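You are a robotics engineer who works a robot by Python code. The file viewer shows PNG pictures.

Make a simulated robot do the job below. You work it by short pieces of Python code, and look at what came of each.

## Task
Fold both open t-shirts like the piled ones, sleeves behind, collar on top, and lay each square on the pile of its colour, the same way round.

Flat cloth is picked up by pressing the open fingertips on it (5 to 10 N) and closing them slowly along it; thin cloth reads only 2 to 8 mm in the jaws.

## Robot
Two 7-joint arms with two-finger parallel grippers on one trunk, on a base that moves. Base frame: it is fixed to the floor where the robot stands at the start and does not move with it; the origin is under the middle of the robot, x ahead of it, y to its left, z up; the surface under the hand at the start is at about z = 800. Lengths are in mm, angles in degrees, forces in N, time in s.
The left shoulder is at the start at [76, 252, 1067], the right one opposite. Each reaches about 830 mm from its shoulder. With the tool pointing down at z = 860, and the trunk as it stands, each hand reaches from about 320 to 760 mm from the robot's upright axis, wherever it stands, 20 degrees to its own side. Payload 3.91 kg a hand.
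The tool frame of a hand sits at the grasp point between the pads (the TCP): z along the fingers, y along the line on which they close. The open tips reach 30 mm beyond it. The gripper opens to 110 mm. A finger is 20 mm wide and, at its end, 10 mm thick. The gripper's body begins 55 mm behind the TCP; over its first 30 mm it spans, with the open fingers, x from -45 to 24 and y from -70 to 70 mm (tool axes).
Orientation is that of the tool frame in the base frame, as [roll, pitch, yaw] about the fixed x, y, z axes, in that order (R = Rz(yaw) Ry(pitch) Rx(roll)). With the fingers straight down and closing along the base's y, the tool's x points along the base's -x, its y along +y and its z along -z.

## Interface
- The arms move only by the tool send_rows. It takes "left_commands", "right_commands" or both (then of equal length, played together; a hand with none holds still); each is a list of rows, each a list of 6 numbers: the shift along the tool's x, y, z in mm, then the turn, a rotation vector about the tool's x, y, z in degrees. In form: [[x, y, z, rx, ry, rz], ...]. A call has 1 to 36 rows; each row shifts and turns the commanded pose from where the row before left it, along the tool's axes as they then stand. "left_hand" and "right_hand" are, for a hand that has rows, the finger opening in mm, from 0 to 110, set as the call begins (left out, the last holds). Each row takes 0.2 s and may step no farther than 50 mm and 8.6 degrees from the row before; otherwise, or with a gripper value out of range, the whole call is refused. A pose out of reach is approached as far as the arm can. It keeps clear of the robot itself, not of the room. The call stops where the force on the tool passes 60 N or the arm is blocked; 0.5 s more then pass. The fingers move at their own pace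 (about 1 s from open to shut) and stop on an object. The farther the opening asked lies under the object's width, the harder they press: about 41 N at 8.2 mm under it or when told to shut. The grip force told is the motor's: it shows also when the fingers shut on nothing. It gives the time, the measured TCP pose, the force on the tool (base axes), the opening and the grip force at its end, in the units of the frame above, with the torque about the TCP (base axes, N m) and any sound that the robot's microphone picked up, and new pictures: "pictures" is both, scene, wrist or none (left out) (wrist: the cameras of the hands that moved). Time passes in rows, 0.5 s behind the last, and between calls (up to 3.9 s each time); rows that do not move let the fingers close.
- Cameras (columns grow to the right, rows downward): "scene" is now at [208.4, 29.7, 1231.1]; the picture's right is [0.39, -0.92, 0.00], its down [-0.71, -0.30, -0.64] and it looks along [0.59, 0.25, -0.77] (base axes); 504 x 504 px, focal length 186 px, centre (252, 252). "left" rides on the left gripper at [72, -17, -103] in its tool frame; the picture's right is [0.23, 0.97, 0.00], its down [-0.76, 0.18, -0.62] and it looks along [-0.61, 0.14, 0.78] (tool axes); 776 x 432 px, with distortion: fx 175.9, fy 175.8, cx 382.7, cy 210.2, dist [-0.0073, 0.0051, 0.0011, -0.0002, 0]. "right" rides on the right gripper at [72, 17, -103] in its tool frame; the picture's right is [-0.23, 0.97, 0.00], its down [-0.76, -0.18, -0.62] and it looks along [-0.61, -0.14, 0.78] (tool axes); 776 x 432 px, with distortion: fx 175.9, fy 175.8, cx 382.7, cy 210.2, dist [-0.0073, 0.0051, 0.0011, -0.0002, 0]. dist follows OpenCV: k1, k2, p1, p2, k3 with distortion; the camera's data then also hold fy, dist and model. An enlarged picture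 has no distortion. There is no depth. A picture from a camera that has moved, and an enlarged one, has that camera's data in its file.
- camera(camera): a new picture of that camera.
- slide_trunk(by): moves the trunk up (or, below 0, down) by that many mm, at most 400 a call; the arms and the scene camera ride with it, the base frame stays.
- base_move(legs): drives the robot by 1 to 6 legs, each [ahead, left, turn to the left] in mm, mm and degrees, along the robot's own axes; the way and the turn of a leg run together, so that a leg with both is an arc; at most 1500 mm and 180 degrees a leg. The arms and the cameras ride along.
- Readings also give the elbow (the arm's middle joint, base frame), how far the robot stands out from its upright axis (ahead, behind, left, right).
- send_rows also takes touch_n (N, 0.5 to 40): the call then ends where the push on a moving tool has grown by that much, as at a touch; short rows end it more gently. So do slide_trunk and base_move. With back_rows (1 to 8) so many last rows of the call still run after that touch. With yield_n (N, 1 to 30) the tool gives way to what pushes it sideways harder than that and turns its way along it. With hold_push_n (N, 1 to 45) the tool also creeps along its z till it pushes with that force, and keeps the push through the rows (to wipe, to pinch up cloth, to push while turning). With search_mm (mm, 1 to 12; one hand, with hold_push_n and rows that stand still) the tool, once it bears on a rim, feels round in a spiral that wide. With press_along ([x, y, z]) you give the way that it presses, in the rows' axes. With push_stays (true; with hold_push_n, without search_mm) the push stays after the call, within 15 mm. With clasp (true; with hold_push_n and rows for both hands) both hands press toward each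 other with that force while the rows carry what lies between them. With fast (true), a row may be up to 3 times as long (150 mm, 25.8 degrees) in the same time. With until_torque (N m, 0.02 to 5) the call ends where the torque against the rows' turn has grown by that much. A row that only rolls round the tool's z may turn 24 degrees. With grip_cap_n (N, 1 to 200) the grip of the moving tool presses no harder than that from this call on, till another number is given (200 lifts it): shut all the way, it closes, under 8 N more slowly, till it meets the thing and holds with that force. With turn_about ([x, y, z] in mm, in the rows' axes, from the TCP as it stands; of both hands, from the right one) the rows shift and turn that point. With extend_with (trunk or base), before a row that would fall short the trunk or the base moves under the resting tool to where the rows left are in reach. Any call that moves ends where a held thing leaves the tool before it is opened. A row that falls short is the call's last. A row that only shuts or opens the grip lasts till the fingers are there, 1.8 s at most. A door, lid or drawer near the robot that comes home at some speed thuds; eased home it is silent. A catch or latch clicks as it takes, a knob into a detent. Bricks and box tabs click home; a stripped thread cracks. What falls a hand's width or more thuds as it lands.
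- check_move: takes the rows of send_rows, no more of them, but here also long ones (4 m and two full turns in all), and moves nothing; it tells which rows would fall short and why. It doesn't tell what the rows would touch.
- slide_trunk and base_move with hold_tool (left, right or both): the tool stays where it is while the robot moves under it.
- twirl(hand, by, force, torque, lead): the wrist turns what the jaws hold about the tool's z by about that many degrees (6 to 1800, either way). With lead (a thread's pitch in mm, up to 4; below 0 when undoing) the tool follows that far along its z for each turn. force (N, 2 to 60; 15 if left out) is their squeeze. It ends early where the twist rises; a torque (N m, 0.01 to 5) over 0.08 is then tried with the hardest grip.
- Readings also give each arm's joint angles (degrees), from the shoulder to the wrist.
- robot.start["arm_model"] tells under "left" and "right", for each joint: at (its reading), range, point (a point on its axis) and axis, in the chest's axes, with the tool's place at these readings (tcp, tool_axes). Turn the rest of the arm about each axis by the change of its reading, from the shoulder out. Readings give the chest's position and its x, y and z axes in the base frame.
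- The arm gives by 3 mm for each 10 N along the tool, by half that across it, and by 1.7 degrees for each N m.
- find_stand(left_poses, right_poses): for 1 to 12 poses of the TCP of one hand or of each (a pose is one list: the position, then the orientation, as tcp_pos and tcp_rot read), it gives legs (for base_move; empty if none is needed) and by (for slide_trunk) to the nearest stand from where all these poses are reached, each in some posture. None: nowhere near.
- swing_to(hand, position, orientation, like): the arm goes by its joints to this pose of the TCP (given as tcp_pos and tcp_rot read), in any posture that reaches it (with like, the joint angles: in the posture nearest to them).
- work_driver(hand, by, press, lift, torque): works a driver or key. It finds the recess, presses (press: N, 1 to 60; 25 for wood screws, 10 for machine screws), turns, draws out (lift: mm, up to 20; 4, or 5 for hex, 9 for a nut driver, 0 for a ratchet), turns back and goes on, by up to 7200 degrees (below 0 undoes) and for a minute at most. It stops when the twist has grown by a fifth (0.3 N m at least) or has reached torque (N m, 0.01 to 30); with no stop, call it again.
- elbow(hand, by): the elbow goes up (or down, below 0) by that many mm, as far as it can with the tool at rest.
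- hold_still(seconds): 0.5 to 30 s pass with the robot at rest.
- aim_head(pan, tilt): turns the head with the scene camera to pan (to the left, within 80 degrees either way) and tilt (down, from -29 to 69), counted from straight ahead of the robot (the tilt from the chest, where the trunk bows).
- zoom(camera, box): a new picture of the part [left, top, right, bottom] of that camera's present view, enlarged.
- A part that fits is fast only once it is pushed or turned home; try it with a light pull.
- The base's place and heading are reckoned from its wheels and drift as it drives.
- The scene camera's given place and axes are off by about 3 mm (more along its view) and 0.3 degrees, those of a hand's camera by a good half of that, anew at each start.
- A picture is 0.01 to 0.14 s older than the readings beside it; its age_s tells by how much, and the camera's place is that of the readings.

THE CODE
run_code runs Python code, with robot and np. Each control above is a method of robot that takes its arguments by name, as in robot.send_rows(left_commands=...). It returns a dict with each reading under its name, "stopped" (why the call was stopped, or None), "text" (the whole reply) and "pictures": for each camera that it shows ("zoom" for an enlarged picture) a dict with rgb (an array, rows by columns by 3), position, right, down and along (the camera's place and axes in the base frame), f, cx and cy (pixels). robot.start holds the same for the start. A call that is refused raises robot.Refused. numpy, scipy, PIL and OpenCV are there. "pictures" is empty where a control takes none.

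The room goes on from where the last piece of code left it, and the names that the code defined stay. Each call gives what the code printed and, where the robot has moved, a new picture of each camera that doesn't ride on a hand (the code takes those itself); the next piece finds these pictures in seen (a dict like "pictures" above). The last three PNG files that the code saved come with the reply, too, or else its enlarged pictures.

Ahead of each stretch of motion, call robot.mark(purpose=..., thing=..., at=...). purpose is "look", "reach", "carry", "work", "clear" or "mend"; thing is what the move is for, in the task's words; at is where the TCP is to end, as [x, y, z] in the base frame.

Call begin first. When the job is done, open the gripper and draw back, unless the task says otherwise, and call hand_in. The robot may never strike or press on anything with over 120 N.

Request:
begin()

```text
The code runs in /workdir/runs/start0.
time: 0.0
left_tcp_pos: [502.5, 354.3, 1057.6]
left_tcp_rot: [179.8, -0.3, -180.0]
left_wrist_force: [0.0, 0.0, 0.0]
left_torque: [0.0, 0.0, 0.0]
left_grip_width: 109.9
left_grip_force: 0.1
left_joint angles: [-1.2, 132.0, 40.0, 95.5, 123.9, -86.2, 30.1]
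left_elbow: [224.9, 486.0, 1253.0]
right_tcp_pos: [461.0, -95.1, 1058.0]
right_tcp_rot: [-179.9, 0.2, 179.7]
right_wrist_force: [0.0, 0.0, 0.0]
right_torque: [0.0, 0.0, 0.0]
right_grip_width: 109.9
right_grip_force: 0.0
right_joint angles: [145.6, 27.8, -88.0, 101.2, -66.9, 98.4, -104.2]
right_elbow: [358.1, -380.9, 1192.1]
trunk travel left (down, up): [-330.0, 184.0]
robot x, y, heading: [-1.4, 1.7, 0.2]
stands out: [550.0, 310.0, 570.0, 440.0]
chest position: [59.1, 0.1, 1077.6]
chest axes: [[0.8485, 0.0, -0.5292], [0.0, 1.0, 0.0], [0.5292, 0.0, 0.8485]]
head pan, tilt: [22.7, 50.0]
at 0 s; pictures: scene
```

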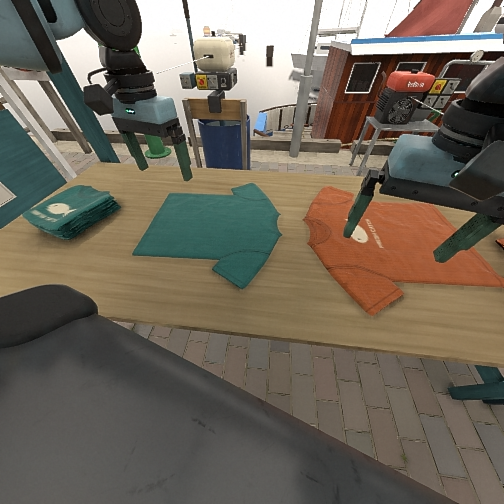

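```python
from PIL import Image
import os
print(os.getcwd())
print({k:(v if k not in('pictures','text') else None) for k,v in robot.start.items()})
pics={}
for c in ['scene','left','right']:
    r=robot.camera(camera=c)
    p=r['pictures'][c]
    pics[c]=p
    print(c,{k:v for k,v in p.items() if k!='rgb'})
    Image.fromarray(p['rgb']).save(f'{c}0.png')
```

```text
/workdir/runs/start0
{'stopped': None, 'text': None, 'time': 0.0, 'left_tcp_pos': [502.5, 354.3, 1057.6], 'left_tcp_rot': [179.8, -0.3, -180.0], 'left_wrist_force': [0.0, 0.0, 0.0], 'left_torque': [0.0, 0.0, 0.0], 'left_grip_width': 109.9, 'left_grip_force': 0.1, 'left_joint angles': [-1.2, 132.0, 40.0, 95.5, 123.9, -86.2, 30.1], 'left_elbow': [224.9, 486.0, 1253.0], 'right_tcp_pos': [461.0, -95.1, 1058.0], 'right_tcp_rot': [-179.9, 0.2, 179.7], 'right_wrist_force': [0.0, 0.0, 0.0], 'right_torque': [0.0, 0.0, 0.0], 'right_grip_width': 109.9, 'right_grip_force': 0.0, 'right_joint angles': [145.6, 27.8, -88.0, 101.2, -66.9, 98.4, -104.2], 'right_elbow': [358.1, -380.9, 1192.1], 'trunk travel left (down, up)': [-330.0, 184.0], 'robot x, y, heading': [-1.4, 1.7, 0.2], 'stands out': [550.0, 310.0, 570.0, 440.0], 'chest position': [59.1, 0.1, 1077.6], 'chest axes': [[0.8485, 0.0, -0.5292], [0.0, 1.0, 0.0], [0.5292, 0.0, 0.8485]], 'head pan, tilt': [22.7, 50.0], 'pictures': None, 'arm_model': {'left': {'at': [-1.16, 132.0, 40.0, 95.52, 123.89, -86.21, 30.1], 'range': [[-66.0, 170.0], [-23.0, 147.0], [-147.0, 147.0], [2.0, 144.0], [-164.0, 164.0], [-115.0, 115.0], [-172.0, 172.0]], 'point': [[20.0, 182.0, 0.0], [20.0, 252.0, 0.0], [21.3, 326.2, 66.8], [47.8, 486.4, 236.5], [126.2, 458.3, 296.7], [287.2, 353.9, 379.3], [316.0, 354.1, 332.5]], 'axis': [[0.0, -1.0, 0.0], [0.9998, 0.0, -0.0202], [-0.0135, -0.7432, -0.6689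], [0.6311, 0.5126, -0.5822], [-0.7707, 0.4995, -0.3957], [-0.4249, -0.8656, -0.265], [-0.5247, -0.003, 0.8513]], 'slides': [False, False, False, False, False, False, False], 'tcp': [386.9, 354.5, 217.6], 'tool_axes': [[-0.8513, -0.0007, -0.5247], [-0.0022, 1.0, 0.0022], [0.5247, 0.003, -0.8513]]}, 'right': {'at': [145.58, 27.8, -88.0, 101.24, -66.94, 98.39, -104.18], 'range': [[-66.0, 170.0], [-23.0, 147.0], [-147.0, 147.0], [2.0, 144.0], [-164.0, 164.0], [-115.0, 115.0], [-172.0, 172.0]], 'point': [[20.0, -182.0, 0.0], [20.0, -252.0, 0.0], [69.9, -298.6, 72.8], [193.4, -380.7, 255.0], [222.6, -295.1, 303.8], [250.3, -95.0, 356.9], [279.5, -95.0, 310.3]], 'axis': [[0.0, -1.0, 0.0], [0.8249, 0.0, -0.5653], [0.5, -0.4665, 0.7297], [-0.8336, -0.0309, 0.5515], [0.1327, 0.958, 0.2543], [-0.8199, 0.2503, -0.515], [0.5317, -0.0011, -0.847]], 'slides': [False, False, False, False, False, False, False], 'tcp': [351.3, -95.2, 196.0], 'tool_axes': [[-0.8469, 0.0055, -0.5317], [0.0052, 1.0, 0.002], [0.5317, -0.0011, -0.847]]}}}
scene {'position': array([ 208.4,   29.7, 1231.1]), 'right': array([ 0.3865, -0.9223,  0.    ]), 'down': array([-0.7065, -0.2961, -0.6428]), 'along': array([ 0.5928,  0.2485, -0.766 ]), 'f': 186.0, 'cx': 252.0, 'cy': 252.0, 'age_s': 0.046}
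left {'position': array([ 429.5,  337. , 1160.6]), 'right': array([-0.2295,  0.9733,  0.0038]), 'down': array([0.7649, 0.178 , 0.6191]), 'along': array([ 0.6019,  0.145 , -0.7853]), 'f': 175.9, 'cx': 382.7, 'cy': 210.2, 'fy': 175.8, 'dist': array([-0.0073,  0.0051,  0.0011, -0.0002,  0.    ]), 'model': 'radial', 'age_s': 0.032}
right {'position': array([ 388.5,  -78.2, 1161.2]), 'right': array([ 2.31e-01,  9.73e-01, -9.00e-04]), 'down': array([ 0.7594, -0.1798,  0.6252]), 'along': array([ 0.6081, -0.1452, -0.7805]), 'f': 175.9, 'cx': 382.7, 'cy': 210.2, 'fy': 175.8, 'dist': array([-0.0073,  0.0051,  0.0011, -0.0002,  0.    ]), 'model': 'radial', 'age_s': 0.032}
at 0 s; pictures: scene0.png, left0.png, right0.png
```

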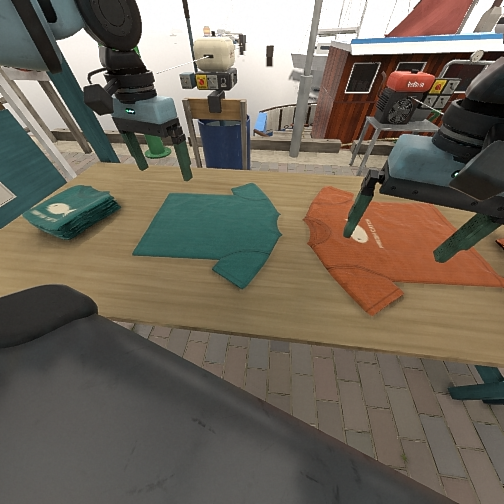

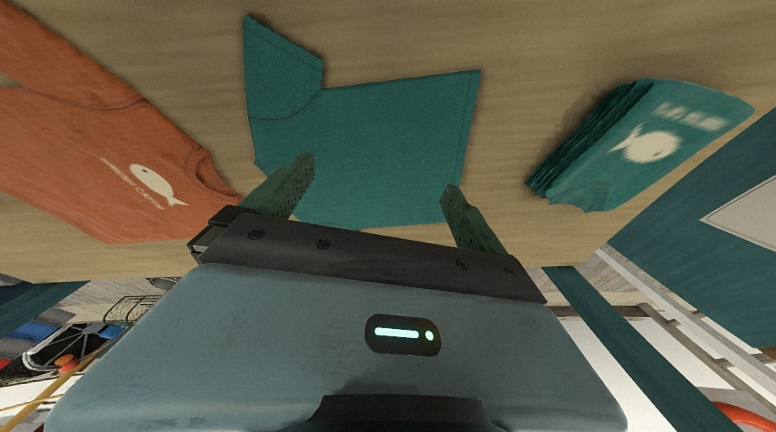

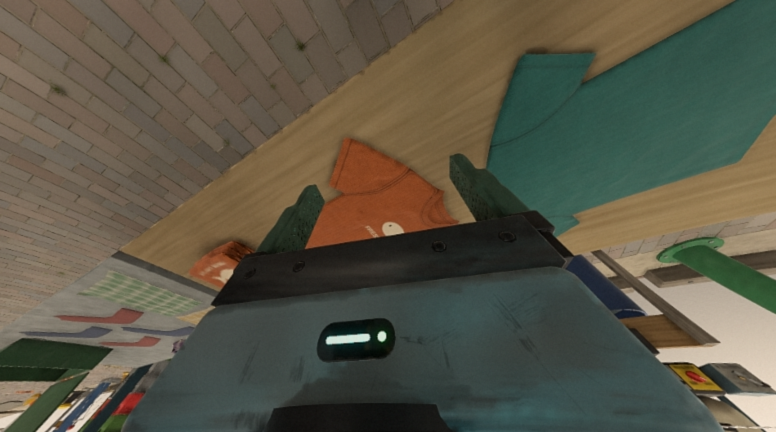

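```python
import cv2
def zoom(cam,box,name):
    r=robot.zoom(camera=cam,box=box)
    p=r['pictures']['zoom']
    Image.fromarray(p['rgb']).save(name)
    print(name,p['rgb'].shape,{k:v for k,v in p.items() if k!='rgb'})
    return p
z1=zoom('scene',[10,160,130,280],'z1.png')
z2=zoom('left',[510,50,770,240],'z2.png')
z3=zoom('scene',[120,160,300,340],'z3.png')
```

```text
z1.png (504, 504, 3) {'position': array([ 208.4,   29.7, 1231.1]), 'right': array([ 0.3865, -0.9223,  0.    ]), 'down': array([-0.7065, -0.2961, -0.6428]), 'along': array([ 0.5928,  0.2485, -0.766 ]), 'f': 781.2, 'cx': 1016.4, 'cy': 386.4, 'age_s': 0.046}
z2.png (436, 776, 3) {'position': array([ 429.5,  337. , 1160.6]), 'right': array([-0.2295,  0.9733,  0.0038]), 'down': array([0.7649, 0.178 , 0.6191]), 'along': array([ 0.6019,  0.145 , -0.7853]), 'f': 402.1, 'cx': -130.0, 'cy': 367.9, 'age_s': 0.032}
z3.png (504, 504, 3) {'position': array([ 208.4,   29.7, 1231.1]), 'right': array([ 0.3865, -0.9223,  0.    ]), 'down': array([-0.7065, -0.2961, -0.6428]), 'along': array([ 0.5928,  0.2485, -0.766 ]), 'f': 520.8, 'cx': 369.6, 'cy': 257.6, 'age_s': 0.046}
at 0 s; pictures: z1.png, z2.png, z3.png
```

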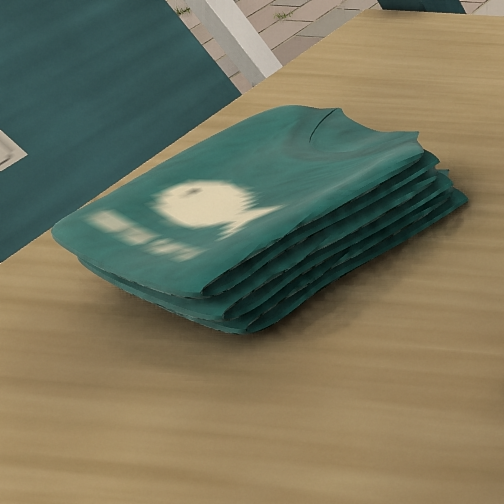

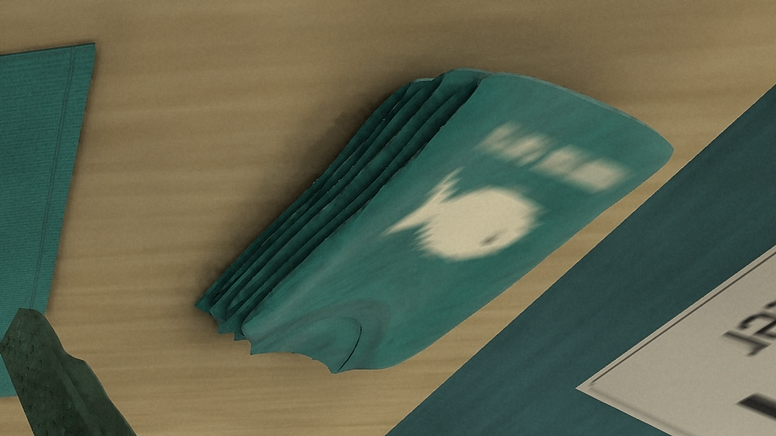

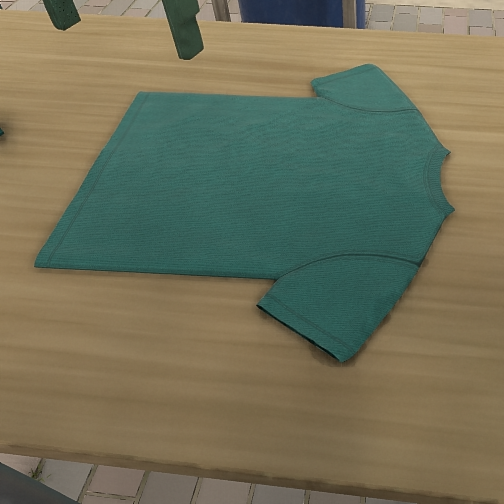

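```python
def proj(p,P):
    P=np.asarray(P,float); d=P-p['position']
    x=d@p['right']; y=d@p['down']; z=d@p['along']
    zz=np.where(z>1e-3,z,np.nan)
    a=x/zz; b=y/zz
    if 'dist' in p and p.get('dist') is not None:
        k1,k2,p1,p2,k3=p['dist']; r2=a*a+b*b
        rad=1+k1*r2+k2*r2*r2+k3*r2**3
        a,b=a*rad+2*p1*a*b+p2*(r2+2*a*a), b*rad+p1*(r2+2*b*b)+2*p2*a*b
    return np.stack([p['cx']+p['f']*a,p['cy']+p.get('fy',p['f'])*b],-1)
def ray(p,u,v):
    a=(u-p['cx'])/p['f']; b=(v-p['cy'])/p.get('fy',p['f'])
    if 'dist' in p and p.get('dist') is not None:
        q=cv2.undistortPointsIter(np.array([[[a,b]]],float),np.eye(3),np.array(p['dist'],float),None,None,(3,100,1e-9))[0,0]; a,b=q
    d=p['along']+a*p['right']+b*p['down']
    return d/np.linalg.norm(d)
def bp(p,u,v,z=800.):
    d=ray(p,u,v); t=(z-p['position'][2])/d[2]
    return p['position']+t*d
def tri(obs):
    A=np.zeros((3,3));b=np.zeros(3)
    for p,u,v in obs:
        d=ray(p,u,v);M=np.eye(3)-np.outer(d,d);A+=M;b+=M@p['position']
    X=np.linalg.solve(A,b)
    return X,[np.round(proj(p,X)-[u,v],1) for p,u,v in obs]
def ortho(p,xr,yr,z=800.,s=1.0,grid=100,name=None):
    # picture: up = +x, left = +y
    xs=np.arange(xr[1],xr[0],-s); ys=np.arange(yr[1],yr[0],-s)
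    X,Y=np.meshgrid(xs,ys,indexing='ij')
    uv=proj(p,np.stack([X,Y,np.full_like(X,z)],-1)).astype(np.float32)
    uv=np.nan_to_num(uv,nan=-1)
    im=cv2.remap(np.ascontiguousarray(p['rgb']),uv[...,0]-0.5,uv[...,1]-0.5,cv2.INTER_CUBIC)
    if grid:
        o=im.copy()
        for x in range(int(np.ceil(xr[0]/grid)*grid),int(xr[1]),grid):
            r=int((xr[1]-x)/s); cv2.line(o,(0,r),(im.shape[1],r),(255,255,255),1)
        for y in range(int(np.ceil(yr[0]/grid)*grid),int(yr[1]),grid):
            c=int((yr[1]-y)/s); cv2.line(o,(c,0),(c,im.shape[0]),(255,255,255),1)
        im=cv2.addWeighted(o,0.35,im,0.65,0)
        for x in range(int(np.ceil(xr[0]/grid)*grid),int(xr[1]),grid):
            r=int((xr[1]-x)/s); cv2.putText(im,str(x),(2,r-2),0,0.4,(255,255,0),1)
        for y in range(int(np.ceil(yr[0]/grid)*grid),int(yr[1]),grid):
            c=int((yr[1]-y)/s); cv2.putText(im,str(y),(c+2,12),0,0.4,(255,255,0),1)
    if name: Image.fromarray(im).save(name)
    return im
robot.mark(purpose='look',thing='orange t-shirt and its pile',at=[461,-95,1058])
r=robot.aim_head(pan=-25,tilt=50)
print(r['text'])
pR=r['pictures']['scene']
ortho(pics['scene'],(0,1100),(-700,1300),s=1.6,name='o1.png')
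ortho(pR,(0,1300),(-1100,900),s=1.6,name='o2.png');
```

```text
time: 1.6
left_tcp_pos: [502.5, 354.3, 1057.6]
left_tcp_rot: [179.8, -0.3, -180.0]
left_wrist_force: [-0.3, -0.3, 0.0]
left_torque: [0.04, -0.04, 0.0]
left_grip_width: 109.9
left_grip_force: 0.1
left_joint angles: [-1.2, 132.0, 40.0, 95.5, 123.9, -86.2, 30.1]
left_elbow: [224.9, 486.0, 1253.0]
right_tcp_pos: [461.0, -95.1, 1058.0]
right_tcp_rot: [-179.9, 0.2, 179.7]
right_wrist_force: [0.2, 0.0, 0.0]
right_torque: [0.0, 0.03, 0.0]
right_grip_width: 109.9
right_grip_force: 0.1
right_joint angles: [145.6, 27.8, -88.0, 101.2, -66.9, 98.4, -104.2]
right_elbow: [358.1, -380.9, 1192.1]
trunk travel left (down, up): [-330.0, 184.0]
robot x, y, heading: [-1.4, 1.7, 0.2]
stands out: [550.0, 310.0, 570.0, 440.0]
chest position: [59.1, 0.1, 1077.6]
chest axes: [[0.8485, 0.0, -0.5292], [0.0, 1.0, 0.0], [0.5292, 0.0, 0.8485]]
head pan, tilt: [-25.0, 50.0]
at 2 s; pictures: scene, o1.png, o2.png
```

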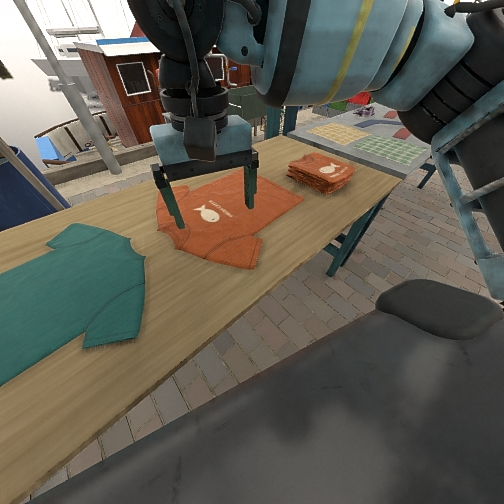

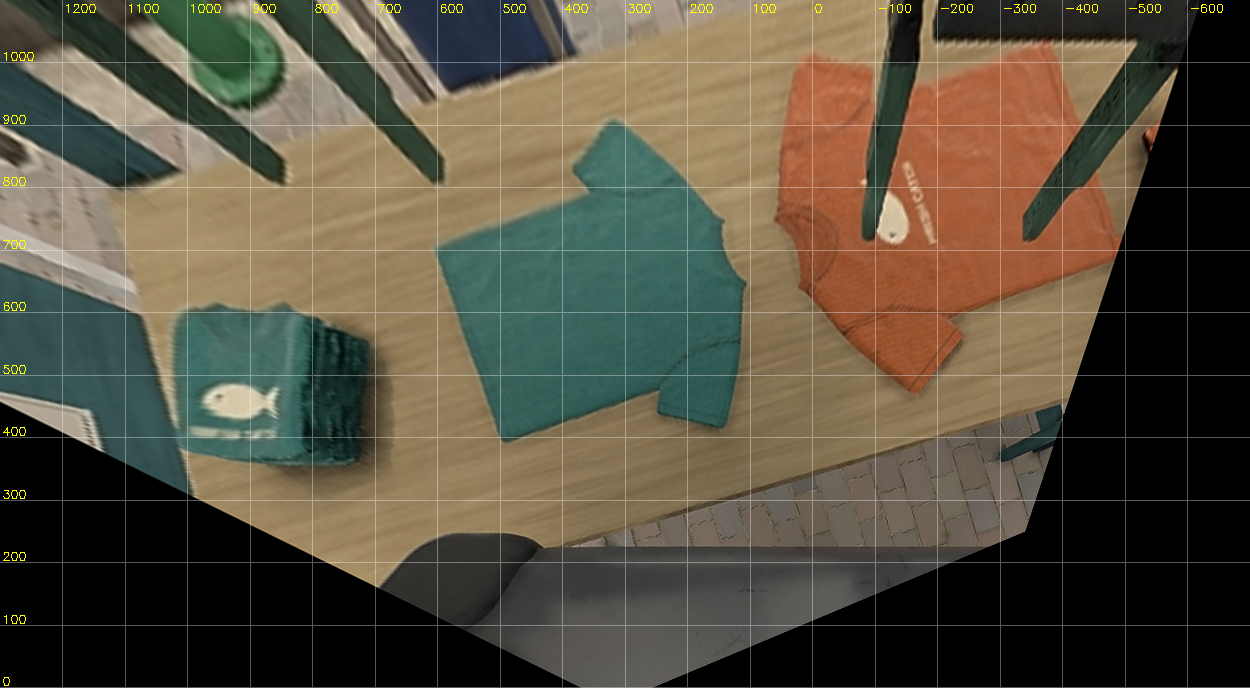

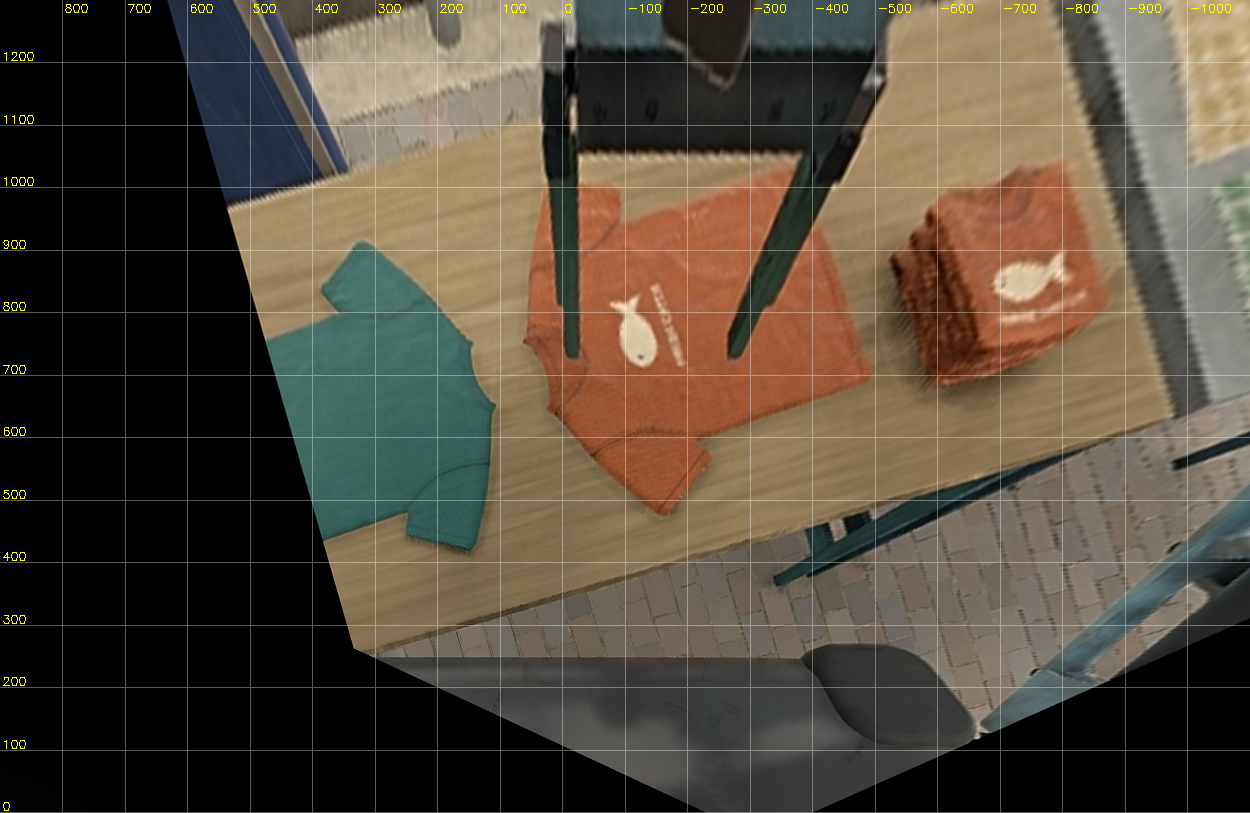

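```python
z4=zoom('scene',[280,135,365,220],'z4.png')
z5=zoom('scene',[145,140,315,310],'z5.png')
z6=zoom('right',[170,210,280,310],'z6.png')
```

```text
z4.png (504, 504, 3) {'position': array([ 207.1,  -32.6, 1231.1]), 'right': array([-0.4225, -0.9064,  0.    ]), 'down': array([-0.6944,  0.3237, -0.6426]), 'along': array([ 0.5825, -0.2715, -0.7662]), 'f': 1102.9, 'cx': -166.0, 'cy': 693.7, 'age_s': 0.04}
z5.png (504, 504, 3) {'position': array([ 207.1,  -32.6, 1231.1]), 'right': array([-0.4225, -0.9064,  0.    ]), 'down': array([-0.6944,  0.3237, -0.6426]), 'along': array([ 0.5825, -0.2715, -0.7662]), 'f': 551.5, 'cx': 317.2, 'cy': 332.0, 'age_s': 0.04}
z6.png (436, 776, 3) {'position': array([ 388.5,  -78.2, 1161.2]), 'right': array([ 2.311e-01,  9.730e-01, -9.000e-04]), 'down': array([ 0.7594, -0.1798,  0.6252]), 'along': array([ 0.6081, -0.1452, -0.7805]), 'f': 764.8, 'cx': 1073.2, 'cy': 2.1, 'age_s': 0.026}
at 2 s; pictures: z4.png, z5.png, z6.png
```

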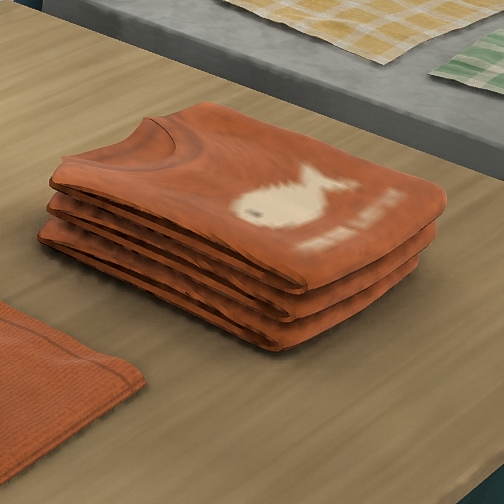

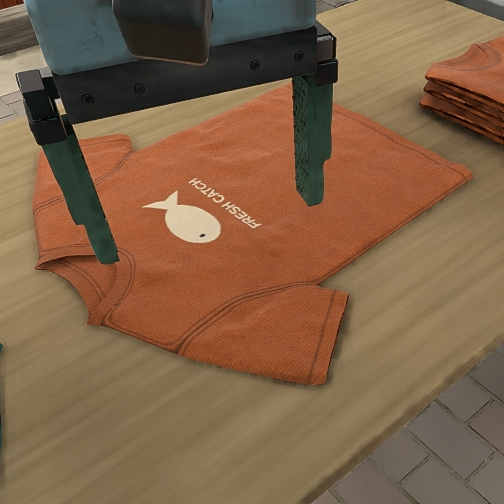

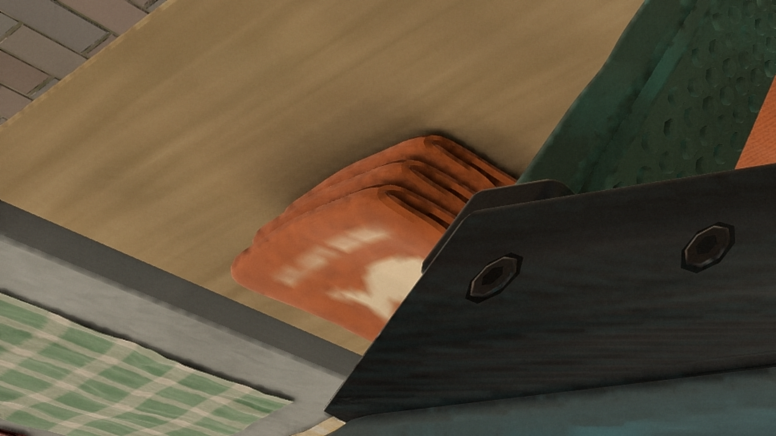

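```python
np.set_printoptions(precision=1,suppress=True,linewidth=150)
print('teal eye',tri([(z1,193,191),(z2,490,239)]))
print('teal collar a',tri([(z1,338,108),(z2,338,372)]))
print('teal collar b',tri([(z1,417,131),(z2,251,353)]))
print('teal tail',tri([(z1,277,207),(z2,386,234)]))
print('teal fold corner',tri([(z1,203,293),(z2,488,74)]))
print('teal bottom corner',tri([(z1,468,200),(z2,195,304)]))
print('teal shirt hem corner',tri([(z3,35,266),(z2,95,43)]))
print('or corner',tri([(z4,306,287),(z6,388,187)]))
print('or corner2',tri([(z4,444,195),(z6,233,268)]))
print('or bottom',tri([(z4,278,351),(z6,432,134)]))
print('teal sleeve',tri([(z3,345,362),(pics['left'],246,14),(pics['right'],521,53)]))
print('teal sleeve',tri([(z3,257,306),(pics['left'],324,59),(pics['right'],595,53)]))
print('or sleeve',tri([(z5,326,384),(pics['right'],344,138)]))
```

```text
teal eye (array([430.6, 824.8, 859.9]), [array([-0.8, -0.3]), array([-1.,  0.])])
teal collar a (array([564.8, 840.1, 855.2]), [array([-1.4, -0.5]), array([-1.4, -0.1])])
teal collar b (array([563.8, 738.5, 856.5]), [array([0.7, 0.1]), array([ 0.8, -0. ])])
teal tail (array([445.4, 752.1, 854.7]), [array([1.4, 0.4]), array([ 1.8, -0.1])])
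teal fold corner (array([355.5, 701.1, 861.3]), [array([-4.2, -1.2]), array([-6.1,  1.3])])
teal bottom corner (array([548.3, 700.5, 806.1]), [array([-0.3, -0. ]), array([-0.2,  0.1])])
teal shirt hem corner (array([390.1, 487. , 807. ]), [array([-0.6,  0. ]), array([-0.8,  0.5])])
or corner (array([ 657.1, -565.5,  870.7]), [array([ 1. , -2.5]), array([ 1.8, -2.4])])
or corner2 (array([ 691.5, -704.2,  884.6]), [array([ 0.5, -1.5]), array([ 1. , -1.6])])
or bottom (array([ 648. , -550.3,  837.3]), [array([ 2.5, -5.5]), array([ 4.1, -5.1])])
teal sleeve (array([415.6, 138.6, 797.6]), [array([2.6, 3.7]), array([0.7, 4.3]), array([ 3.7, -3. ])])
teal sleeve (array([439.7, 245.8, 799.1]), [array([2.9, 1.8]), array([0.1, 4.5]), array([ 5.3, -5.7])])
or sleeve (array([ 473.8, -171.9,  799.5]), [array([ 5.4, -2.5]), array([ 2.8, -0.6])])
at 2 s; pictures: none, as the robot has not moved
```

```python
pr=pics['right']
for u in (100,250,382,450): print(u,[bp(pr,u,0,z) for z in (0,300,600,790)])
print('foot',bp(pR,330,275,0), bp(pics['scene'],452,393,0))
ortho(z1,(300,620),(640,940),z=857,s=0.5,grid=50,name='o1.png')
ortho(z4,(600,940),(-800,-450),z=857,s=0.5,grid=50,name='o2.png')
ortho(z3,(350,950),(50,650),z=803,s=0.8,grid=50,name='o3.png');
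```

```text
100 [array([  -94.2, -1192.7,     0. ]), array([  30.5, -904.8,  300. ]), array([ 155.2, -616.8,  600. ]), array([ 234.2, -434.5,  790. ])]
250 [array([  29.3, -581.7,    0. ]), array([ 122.1, -451.6,  300. ]), array([ 214.9, -321.5,  600. ]), array([ 273.7, -239.1,  790. ])]
382 [array([157.7, -27.4,   0. ]), array([217.3, -40.5, 300. ]), array([277. , -53.6, 600. ]), array([314.7, -61.9, 790. ])]
450 [array([226.1, 258.3,   0. ]), array([268.1, 171.4, 300. ]), array([310. ,  84.4, 600. ]), array([336.6,  29.4, 790. ])]
foot [ 672.2 -922.9    0. ] [ 672.8 -920.9    0. ]
at 2 s; pictures: o1.png, o2.png, o3.png
```

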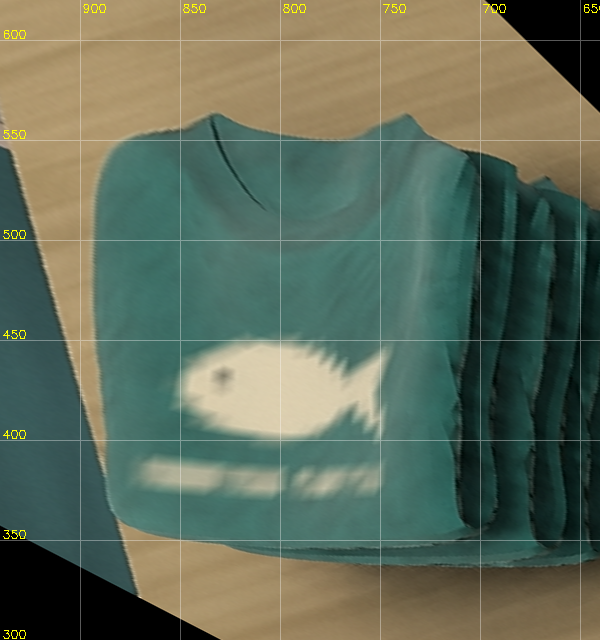

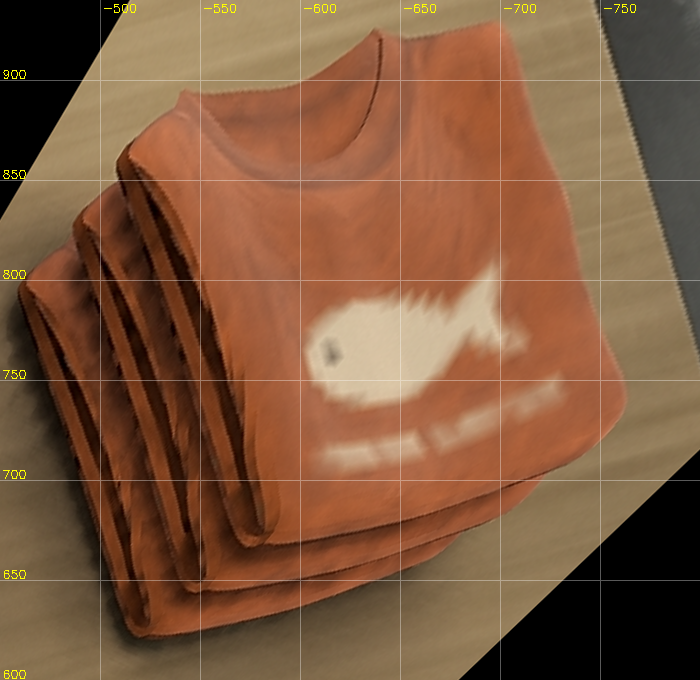

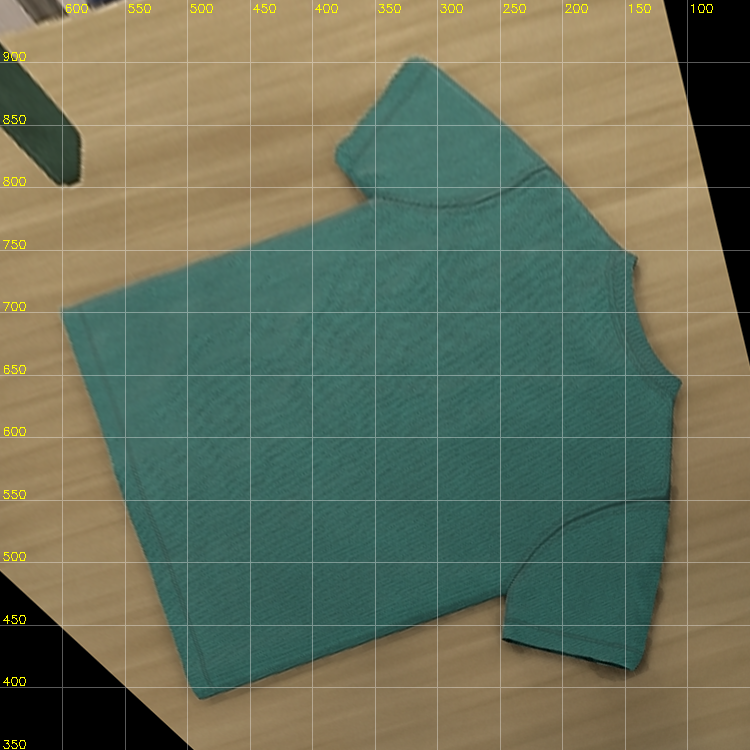

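```python
from scipy.spatial.transform import Rotation as Rot, Slerp
S={'r':r}
def upd(r):
    S['r']=r; return r
def pose(h,r=None):
    r=r or S['r']
    return np.array(r[h+'_tcp_pos'],float), Rot.from_euler('xyz',r[h+'_tcp_rot'],degrees=True)
def Rtool(xh,lean=0,leanh=0):
    # tool x (camera side) has heading xh; the body leans by lean toward heading leanh
    c,s=np.cos(np.radians(xh)),np.sin(np.radians(xh))
    R0=Rot.from_matrix(np.array([[c,s,0],[s,-c,0],[0,0,-1.]]).T)
    ax=np.array([-np.sin(np.radians(leanh)),np.cos(np.radians(leanh)),0])
    return Rot.from_rotvec(ax*np.radians(lean))*R0
def tip2tcp(tip,R): return np.asarray(tip,float)-R.apply([0,0,30.])
def rows_from(p0,R0,poses):
    rows=[]
    for p,R in poses:
        d=R0.inv().apply(p-p0); w=(R0.inv()*R).as_rotvec(degrees=True)
        rows.append([float(x) for x in np.r_[d,w]]); p0,R0=p,R
    return rows
def brief(r):
    print('t',r.get('time'),'stopped:',r['stopped'])
    for h in('left','right'):
        print(' ',h,r[h+'_tcp_pos'],r[h+'_tcp_rot'],'F',r[h+'_wrist_force'],'w',r[h+'_grip_width'],'gf',r[h+'_grip_force'],'q',r[h+'_joint angles'])
    print('  base',r['robot x, y, heading'],'chest',r['chest position'],'trunk',r['trunk travel left (down, up)'],'out',r['stands out'])
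    ex=[l for l in r['text'].split('\n') if not any(l.startswith(k) for k in('time','left_','right_','trunk travel','robot x','stands out','chest','head pan'))]
    if ex: print('  ',ex)
# test in robot-relative coordinates (robot now at origin, heading 0)
def chk(L=None,R_=None):
    kw={}
    if L: kw['left_commands']=rows_from(*pose('left'),L)
    if R_: kw['right_commands']=rows_from(*pose('right'),R_)
    try:
        o=robot.check_move(**kw); print(o['text'])
    except robot.Refused as e: print('refused',e)
def TP(x,y,z,xh,lean=0,leanh=0):
    R=Rtool(xh,lean,leanh); return tip2tcp([x,y,z],R),R
for D in (540,580):
  for lx,rx in((90,90),(90,270)):
    print('=====',D,lx,rx)
    L=[TP(D-150,160,900,135 if lx==90 else 225),TP(D-150,160,800,lx),TP(D-100,160,860,lx,15),TP(D-50,160,815,lx,35),TP(D+50,160,880,lx,10),TP(D+150,160,800,lx),TP(D+100,160,860,lx,-15),TP(D+50,160,815,lx,-40)]
    R_=[TP(D-240,-145,900,135 if rx==90 else 225),TP(D-240,-145,800,rx),TP(D-100,-145,930,rx,15),TP(D+45,-145,815,rx,35),TP(D+150,-145,880,rx,10),TP(D+240,-145,800,rx),TP(D+100,-145,930,rx,-15),TP(D-45,-145,815,rx,-40)]
    chk(L,R_)
```

```text
===== 540 90 90
left hand would fall short: row 4, 5, 6, 7 (row 4: joint 2 at its end (1 is at the shoulder); short by 42.0 mm and 11.0 degrees; another posture of the arm reaches the last pose; with extend_with the robot looks for a place from which the rows are in reach)
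right hand would fall short: row 2, 4, 5, 6, 7 (row 2: joint 4 at its end (1 is at the shoulder); short by 101.0 mm and 46.0 degrees; another posture of the arm reaches the last pose; with extend_with the robot looks for a place from which the rows are in reach)
===== 540 90 270
left hand would fall short: row 4, 5, 6, 7 (row 4: joint 2 at its end (1 is at the shoulder); short by 42.0 mm and 11.0 degrees; another posture of the arm reaches the last pose; with extend_with the robot looks for a place from which the rows are in reach)
right hand would fall short: row 2, 3, 4, 5, 6, 7, 8 (row 2: joint 4 at its end (1 is at the shoulder); short by 101.0 mm and 46.0 degrees; another posture of the arm reaches the last pose; with extend_with the robot looks for a place from which the rows are in reach)
===== 580 90 90
left hand would fall short: row 4, 5, 6, 7, 8 (row 4: joint 2 at its end (1 is at the shoulder); short by 66.0 mm and 17.0 degrees; another posture of the arm reaches the last pose; with extend_with the robot looks for a place from which the rows are in reach)
right hand would fall short: row 4, 5, 6, 7 (row 4: joint 6 at its end (1 is at the shoulder); short by 39.0 mm and 4.0 degrees; another posture of the arm reaches the last pose; with extend_with the robot looks for a place from which the rows are in reach)
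===== 580 90 270
left hand would fall short: row 4, 5, 6, 7, 8 (row 4: joint 2 at its end (1 is at the shoulder); short by 66.0 mm and 17.0 degrees; another posture of the arm reaches the last pose; with extend_with the robot looks for a place from which the rows are in reach)
right hand would fall short: row 3, 4, 5, 6, 7, 8 (row 3: joint 7 at its end (1 is at the shoulder); short by 193.0 mm and 15.0 degrees; another posture of the arm reaches the last pose; with extend_with the robot looks for a place from which the rows are in reach)
at 2 s; pictures: scene
```

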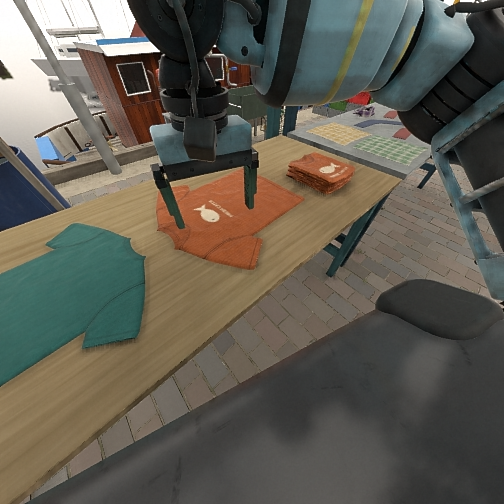

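```python
from scipy.optimize import least_squares
AM=robot.start['arm_model']
def rotm(ax,a):
    x,y,z=ax;c=np.cos(a);s=np.sin(a);C=1-c
    return np.array([[c+x*x*C,x*y*C-z*s,x*z*C+y*s],[y*x*C+z*s,c+y*y*C,y*z*C-x*s],[z*x*C-y*s,z*y*C+x*s,c+z*z*C]])
MOD={h:dict(at=np.array(AM[h]['at']),lo=np.array(AM[h]['range'])[:,0],hi=np.array(AM[h]['range'])[:,1],pt=np.array(AM[h]['point']),ax=np.array(AM[h]['axis'])/np.linalg.norm(AM[h]['axis'],axis=1)[:,None],tcp=np.array(AM[h]['tcp']),Rt=Rot.from_matrix(np.array(AM[h]['tool_axes']).T).as_matrix()) for h in('left','right')}
CH0=(np.array(robot.start['chest position']),np.array(robot.start['chest axes']).T)
def fk(h,q,ch=CH0):
    m=MOD[h];R=ch[1].copy();t=ch[0].copy();pts=[];axs=[]
    for i in range(7):
        p=R@m['pt'][i]+t; a=R@m['ax'][i]; pts.append(p);axs.append(a)
        Ri=rotm(a,np.radians(q[i]-m['at'][i])); R=Ri@R; t=Ri@(t-p)+p
    return R@m['tcp']+t,R@m['Rt'],np.array(pts),np.array(axs)
def ik(h,p,R,q0,ch=CH0,it=60,marg=3,null=0.0):
    m=MOD[h];q=np.array(q0,float);Rm=R.as_matrix();lo=m['lo']+marg;hi=m['hi']-marg
    for k in range(it):
        pp,RR,pts,axs=fk(h,q,ch)
        e=np.r_[p-pp,200*Rot.from_matrix(Rm@RR.T).as_rotvec()]
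        J=np.vstack([np.cross(axs,pp-pts).T,200*axs.T])
        if np.linalg.norm(e)<0.5 and (null==0 or k>8): break
        x=(q-(lo+hi)/2)/((hi-lo)/2); g=-x**7/((hi-lo)/200)
        free=np.ones(7,bool)
        for _ in range(3):
            Jf=J*free; Ji=Jf.T@np.linalg.inv(Jf@Jf.T+25*np.eye(6))
            dq=Ji@e
            if null and k<=8: dq=dq+(np.eye(7)-Ji@Jf)@(g*free)*null
            dq=np.degrees(dq); dq*=min(1,15/max(1e-9,abs(dq).max()))
            bad=((q>=hi-1e-6)&(dq>0))|((q<=lo+1e-6)&(dq<0))
            if not bad.any(): break
            free&=~bad
        q=np.clip(q+dq,lo,hi)
    pp,RR,pts,axs=fk(h,q,ch)
    return q,np.linalg.norm(np.r_[p-pp,200*Rot.from_matrix(Rm@RR.T).as_rotvec()]),pts
def dense(poses,ds=40,da=10):
    out=[poses[0]]
    for (p0,R0),(p1,R1) in zip(poses,poses[1:]):
        w=(R0.inv()*R1).as_rotvec();n=int(max(1,np.ceil(np.linalg.norm(p1-p0)/ds),np.ceil(np.degrees(np.linalg.norm(w))/da)))
        for k in range(1,n+1): out.append((p0+(p1-p0)*k/n,R0*Rot.from_rotvec(w*k/n)))
    return out
def track(h,poses,q0,ch=CH0,verbose=True):
    q=np.array(q0,float);res=[]
    q,e,pts=ik(h,*poses[0],q,ch);res.append((q,e,pts))
    for a,b in zip(poses,poses[1:]):
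        em=0
        for p,R in dense([a,b])[1:]:
            q,e,pts=ik(h,p,R,q,ch,it=25,null=0.15);em=max(em,e)
        res.append((q,em,pts))
    if verbose:
        for q,e,pts in res: print('   q',np.round(q),'err %.0f'%e,'elbow',np.round(pts[3]))
    return res
def sols(h,p,R,ch=CH0,n=40,seed=0):
    rng=np.random.default_rng(seed);m=MOD[h];out=[]
    for i in range(n):
        q,e,pts=ik(h,p,R,rng.uniform(m['lo'],m['hi']),ch,it=80)
        if e<1:
            for _ in range(4): q,e,pts=ik(h,p,R,q,ch,null=0.3)
            if e<1 and all(abs(q-o[0]).max()>25 for o in out): out.append((q,pts[3]))
    return out
for h,P in(('left',TP(430,160,800,90)),('right',TP(340,-145,800,270)),('right',TP(340,-145,800,90))):
    print(h)
    for q,el in sols(h,*P): print(np.round(q),np.round(el))
print(robot.find_stand(left_poses=[[560,560,830,180,0,90],[700,590,830,180,0,90]],right_poses=[[450,180,830,180,0,90],[870,320,830,180,0,90]])['text'])
```

```text
left
[-38. 144.  58. 121. -86.  65. 169.] [ 348.  429. 1147.]
[ 124.   42. -101.  121.   86.  -81.  -11.] [ 344.  452. 1070.]
[-45. 141.  67. 121.  91. -72. -11.] [ 347.  442. 1115.]
[ 142.   36. -122.  121.  -86.   65.  169.] [ 348.  429. 1148.]
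[115.  43. -91. 121. -97.  88. 169.] [ 340.  455. 1035.]
right
[-46. 141.  67. 138.  85. -73.   8.] [ 349. -439. 1114.]
[120.  42. -99. 138.  82. -84.   6.] [ 344. -452. 1055.]
right
[121.  42. -99. 138. -98.  84.   6.] [ 344. -451. 1057.]
[-46. 141.  67. 138. -95.  72.   8.] [ 349. -439. 1115.]
legs: [[300.0, 150.0, 0.0], [0.0, 0.0, 30.0]]
by: 100.0
at 2 s; pictures: scene
```

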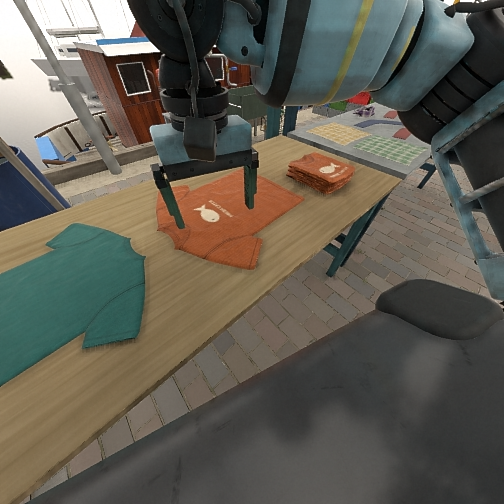

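```python
for X in (690,710,740,770,800,840,880):
    print(X,end=' '); chk(None,[TP(500,-200,900,135),TP(X,-200,800,90)])
for X in (300,280,250):
    print(X,end=' '); chk(None,[TP(450,-200,900,135),TP(X,-145,800,90)])
```

```text
690 every row is in reach
710 every row is in reach
740 right hand would fall short: row 2 (row 2: the arm is stretched; short by 26.0 mm and 4.0 degrees; the last pose is in reach with the trunk moved by -150.0 mm; with extend_with the robot looks for a place from which the rows are in reach)
770 right hand would fall short: row 2 (row 2: the arm is stretched; short by 57.0 mm and 9.0 degrees; no clear posture reaches the last pose from here; it does with the base 100.0 mm ahead and 0.0 to the left; with extend_with the robot looks for a place from which the rows are in reach)
800 right hand would fall short: row 2 (row 2: the arm is stretched; short by 88.0 mm and 12.0 degrees; no clear posture reaches the last pose from here; it does with the base 200.0 mm ahead and 0.0 to the left; with extend_with the robot looks for a place from which the rows are in reach)
840 right hand would fall short: row 2 (row 2: the arm is stretched; short by 129.0 mm and 16.0 degrees; no clear posture reaches the last pose from here; it does with the base 200.0 mm ahead and 0.0 to the left; with extend_with the robot looks for a place from which the rows are in reach)
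880 right hand would fall short: row 2 (row 2: the arm is stretched; short by 169.0 mm and 19.0 degrees; no clear posture reaches the last pose from here; it does with the base 200.0 mm ahead and 0.0 to the left and the trunk moved by -150.0; with extend_with the robot looks for a place from which the rows are in reach)
300 right hand would fall short: row 2 (row 2: joint 4 at its end (1 is at the shoulder); short by 6.0 mm and 1.0 degrees; the last pose is in reach with the trunk moved by 50.0 mm; with extend_with the robot looks for a place from which the rows are in reach)
280 right hand would fall short: row 2 (row 2: joint 4 at its end (1 is at the shoulder); short by 36.0 mm and 8.0 degrees; the last pose is in reach with the trunk moved by 50.0 mm; with extend_with the robot looks for a place from which the rows are in reach)
250 right hand would fall short: row 2 (row 2: joint 4 at its end (1 is at the shoulder); short by 75.0 mm and 15.0 degrees; the last pose is in reach with the trunk moved by 100.0 mm; with extend_with the robot looks for a place from which the rows are in reach)
at 2 s; pictures: scene
```

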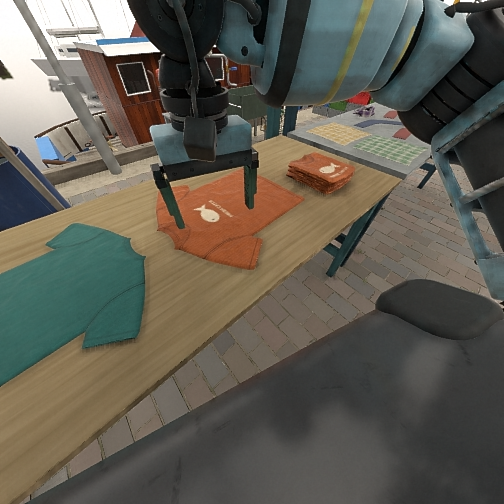

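```python
def eul(R): return [float(x) for x in R.as_euler('xyz',degrees=True)]
def smooth(poses,n=None,ds=30,da=7.5,ease=True):
    """resample a polyline of poses into n rows with gentle start and end"""
    seg=[max(np.linalg.norm(b[0]-a[0])/ds,(a[1].inv()*b[1]).magnitude()*57.3/da,1e-6) for a,b in zip(poses,poses[1:])]
    cum=np.r_[0,np.cumsum(seg)]
    if n is None: return int(np.ceil(cum[-1]))+(2 if ease else 0)
    v=np.ones(n)
    if ease and n>=4: v[[0,-1]]=0.35; v[[1,-2]]=0.75
    s=np.cumsum(v)/v.sum()*cum[-1]
    out=[]
    for x in s:
        i=min(np.searchsorted(cum,x-1e-9)-1,len(seg)-1);i=max(i,0);t=min(1,(x-cum[i])/seg[i])
        (p0,R0),(p1,R1)=poses[i],poses[i+1]
        out.append((p0+(p1-p0)*t,R0*Rot.from_rotvec((R0.inv()*R1).as_rotvec()*t)))
    return out
def plan(L=None,R=None,ds=30,da=7.5,n=None,sync=False):
    W={h:[pose(h)]+list(w) for h,w in(('left',L),('right',R)) if w}
    n=n or max(smooth(w,None,ds,da) for w in W.values())
    return {h+'_commands':rows_from(*w[0],smooth(w,n,ds,da)) for h,w in W.items()}
def send(kw,**o):
    n=len(next(iter(kw.values())));r=None
    k=int(np.ceil(n/36));m=int(np.ceil(n/k))
    for i in range(0,n,m):
        r=upd(robot.send_rows(**{a:v[i:i+m] for a,v in kw.items()},**o))
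        if r['stopped']: break
    brief(r);return r
def check(kw):
    n=len(next(iter(kw.values())))
    if n>36:
        k=int(np.ceil(n/36));kw2={}
        for a,rows in kw.items():
            p,R=np.zeros(3),Rot.identity();ps=[]
            for w in rows: p=p+R.apply(w[:3]);R=R*Rot.from_rotvec(w[3:],degrees=True);ps.append((p,R))
            kw2[a]=rows_from(np.zeros(3),Rot.identity(),ps[::-1][::k][::-1])
        kw=kw2
    t=robot.check_move(**kw)['text'];print(n,'rows:',t);return t.startswith('every row')
def cam(c,name=None):
    p=robot.camera(camera=c)['pictures'][c]
    if name: Image.fromarray(p['rgb']).save(name)
    return p
robot.mark(purpose='reach',thing='teal t-shirt, near hem corner and sleeve',at=[440,150,990])
pl,Rl=TP(440,150,960,90)
r=upd(robot.swing_to(hand='left',position=pl.tolist(),orientation=eul(Rl),like=[135,38,-105,118,86,-81,-11]));brief(r)
kw=plan(R=[TP(365,-157,960,90)])
if check(kw): send(kw,right_hand=40)
a=cam('left','l.png');b=cam('right','r.png')
```

```text
t 7.5 stopped: None
  left [439.8, 150.4, 990.5] [179.9, -0.1, 89.9] F [-0.7, 0.1, 0.1] w 109.9 gf 0.1 q [138.0, 39.5, -88.4, 115.3, 106.1, -95.3, -13.4]
  right [461.0, -95.1, 1058.0] [-179.9, 0.2, 179.7] F [0.1, 0.2, -0.1] w 109.9 gf 0.0 q [145.6, 27.8, -88.0, 101.2, -66.9, 98.4, -104.2]
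  base [-1.4, 1.7, 0.2] chest [59.1, 0.1, 1077.5] trunk [-330.0, 184.0] out [510.0, 310.0, 500.0, 440.0]
14 rows: every row is in reach
t 10.8 stopped: None
  left [440.0, 150.5, 990.5] [179.9, 0.0, 90.0] F [-0.4, 0.0, 0.0] w 109.9 gf 0.1 q [138.0, 39.5, -88.4, 115.2, 106.1, -95.3, -13.4]
  right [365.2, -157.2, 990.0] [-179.8, 0.0, 89.8] F [-0.2, -0.1, -0.1] w 40.2 gf 0.0 q [150.4, 43.7, -97.7, 130.2, -66.4, 86.4, -5.5]
  base [-1.4, 1.7, 0.2] chest [59.2, 0.2, 1077.4] trunk [-330.0, 184.0] out [510.0, 310.0, 500.0, 520.0]
   ["right joints allow a turn about the tool's z of: [180.0, -170.0]"]
at 11 s; pictures: scene, l.png, r.png
```

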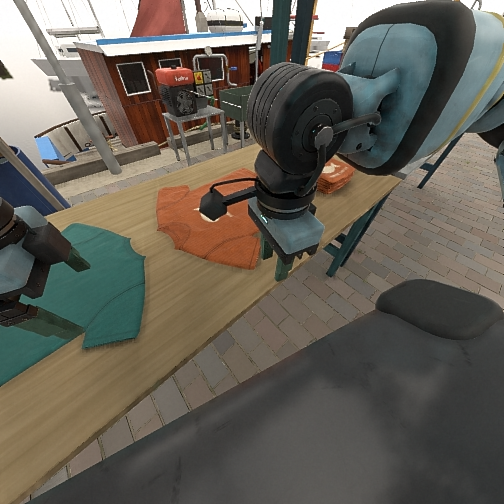

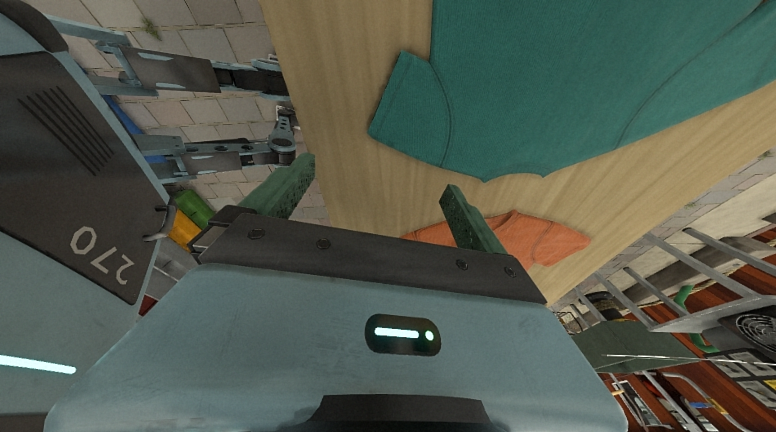

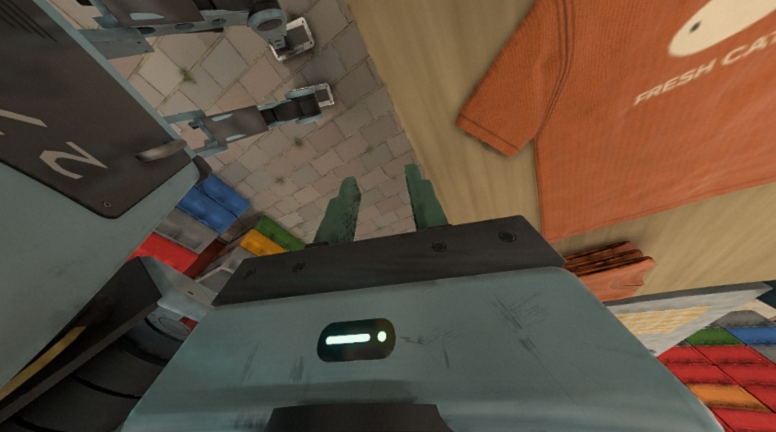

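```python
za=zoom('left',[0,0,400,225],'z1.png');zb=zoom('right',[0,0,400,225],'z2.png')
```

```text
z1.png (436, 776, 3) {'position': array([ 421.9,  222.9, 1093.1]), 'right': array([1. , 0.2, 0. ]), 'down': array([ 0.2, -0.8,  0.6]), 'along': array([ 0.1, -0.6, -0.8]), 'f': 339.6, 'cx': 719.2, 'cy': 407.4, 'age_s': 0.029}
z2.png (436, 776, 3) {'position': array([ 382.8,  -85.3, 1093.3]), 'right': array([ 1. , -0.2, -0. ]), 'down': array([-0.2, -0.8,  0.6]), 'along': array([-0.1, -0.6, -0.8]), 'f': 339.6, 'cx': 719.2, 'cy': 407.4, 'age_s': 0.029}
at 11 s; pictures: z1.png, z2.png
```

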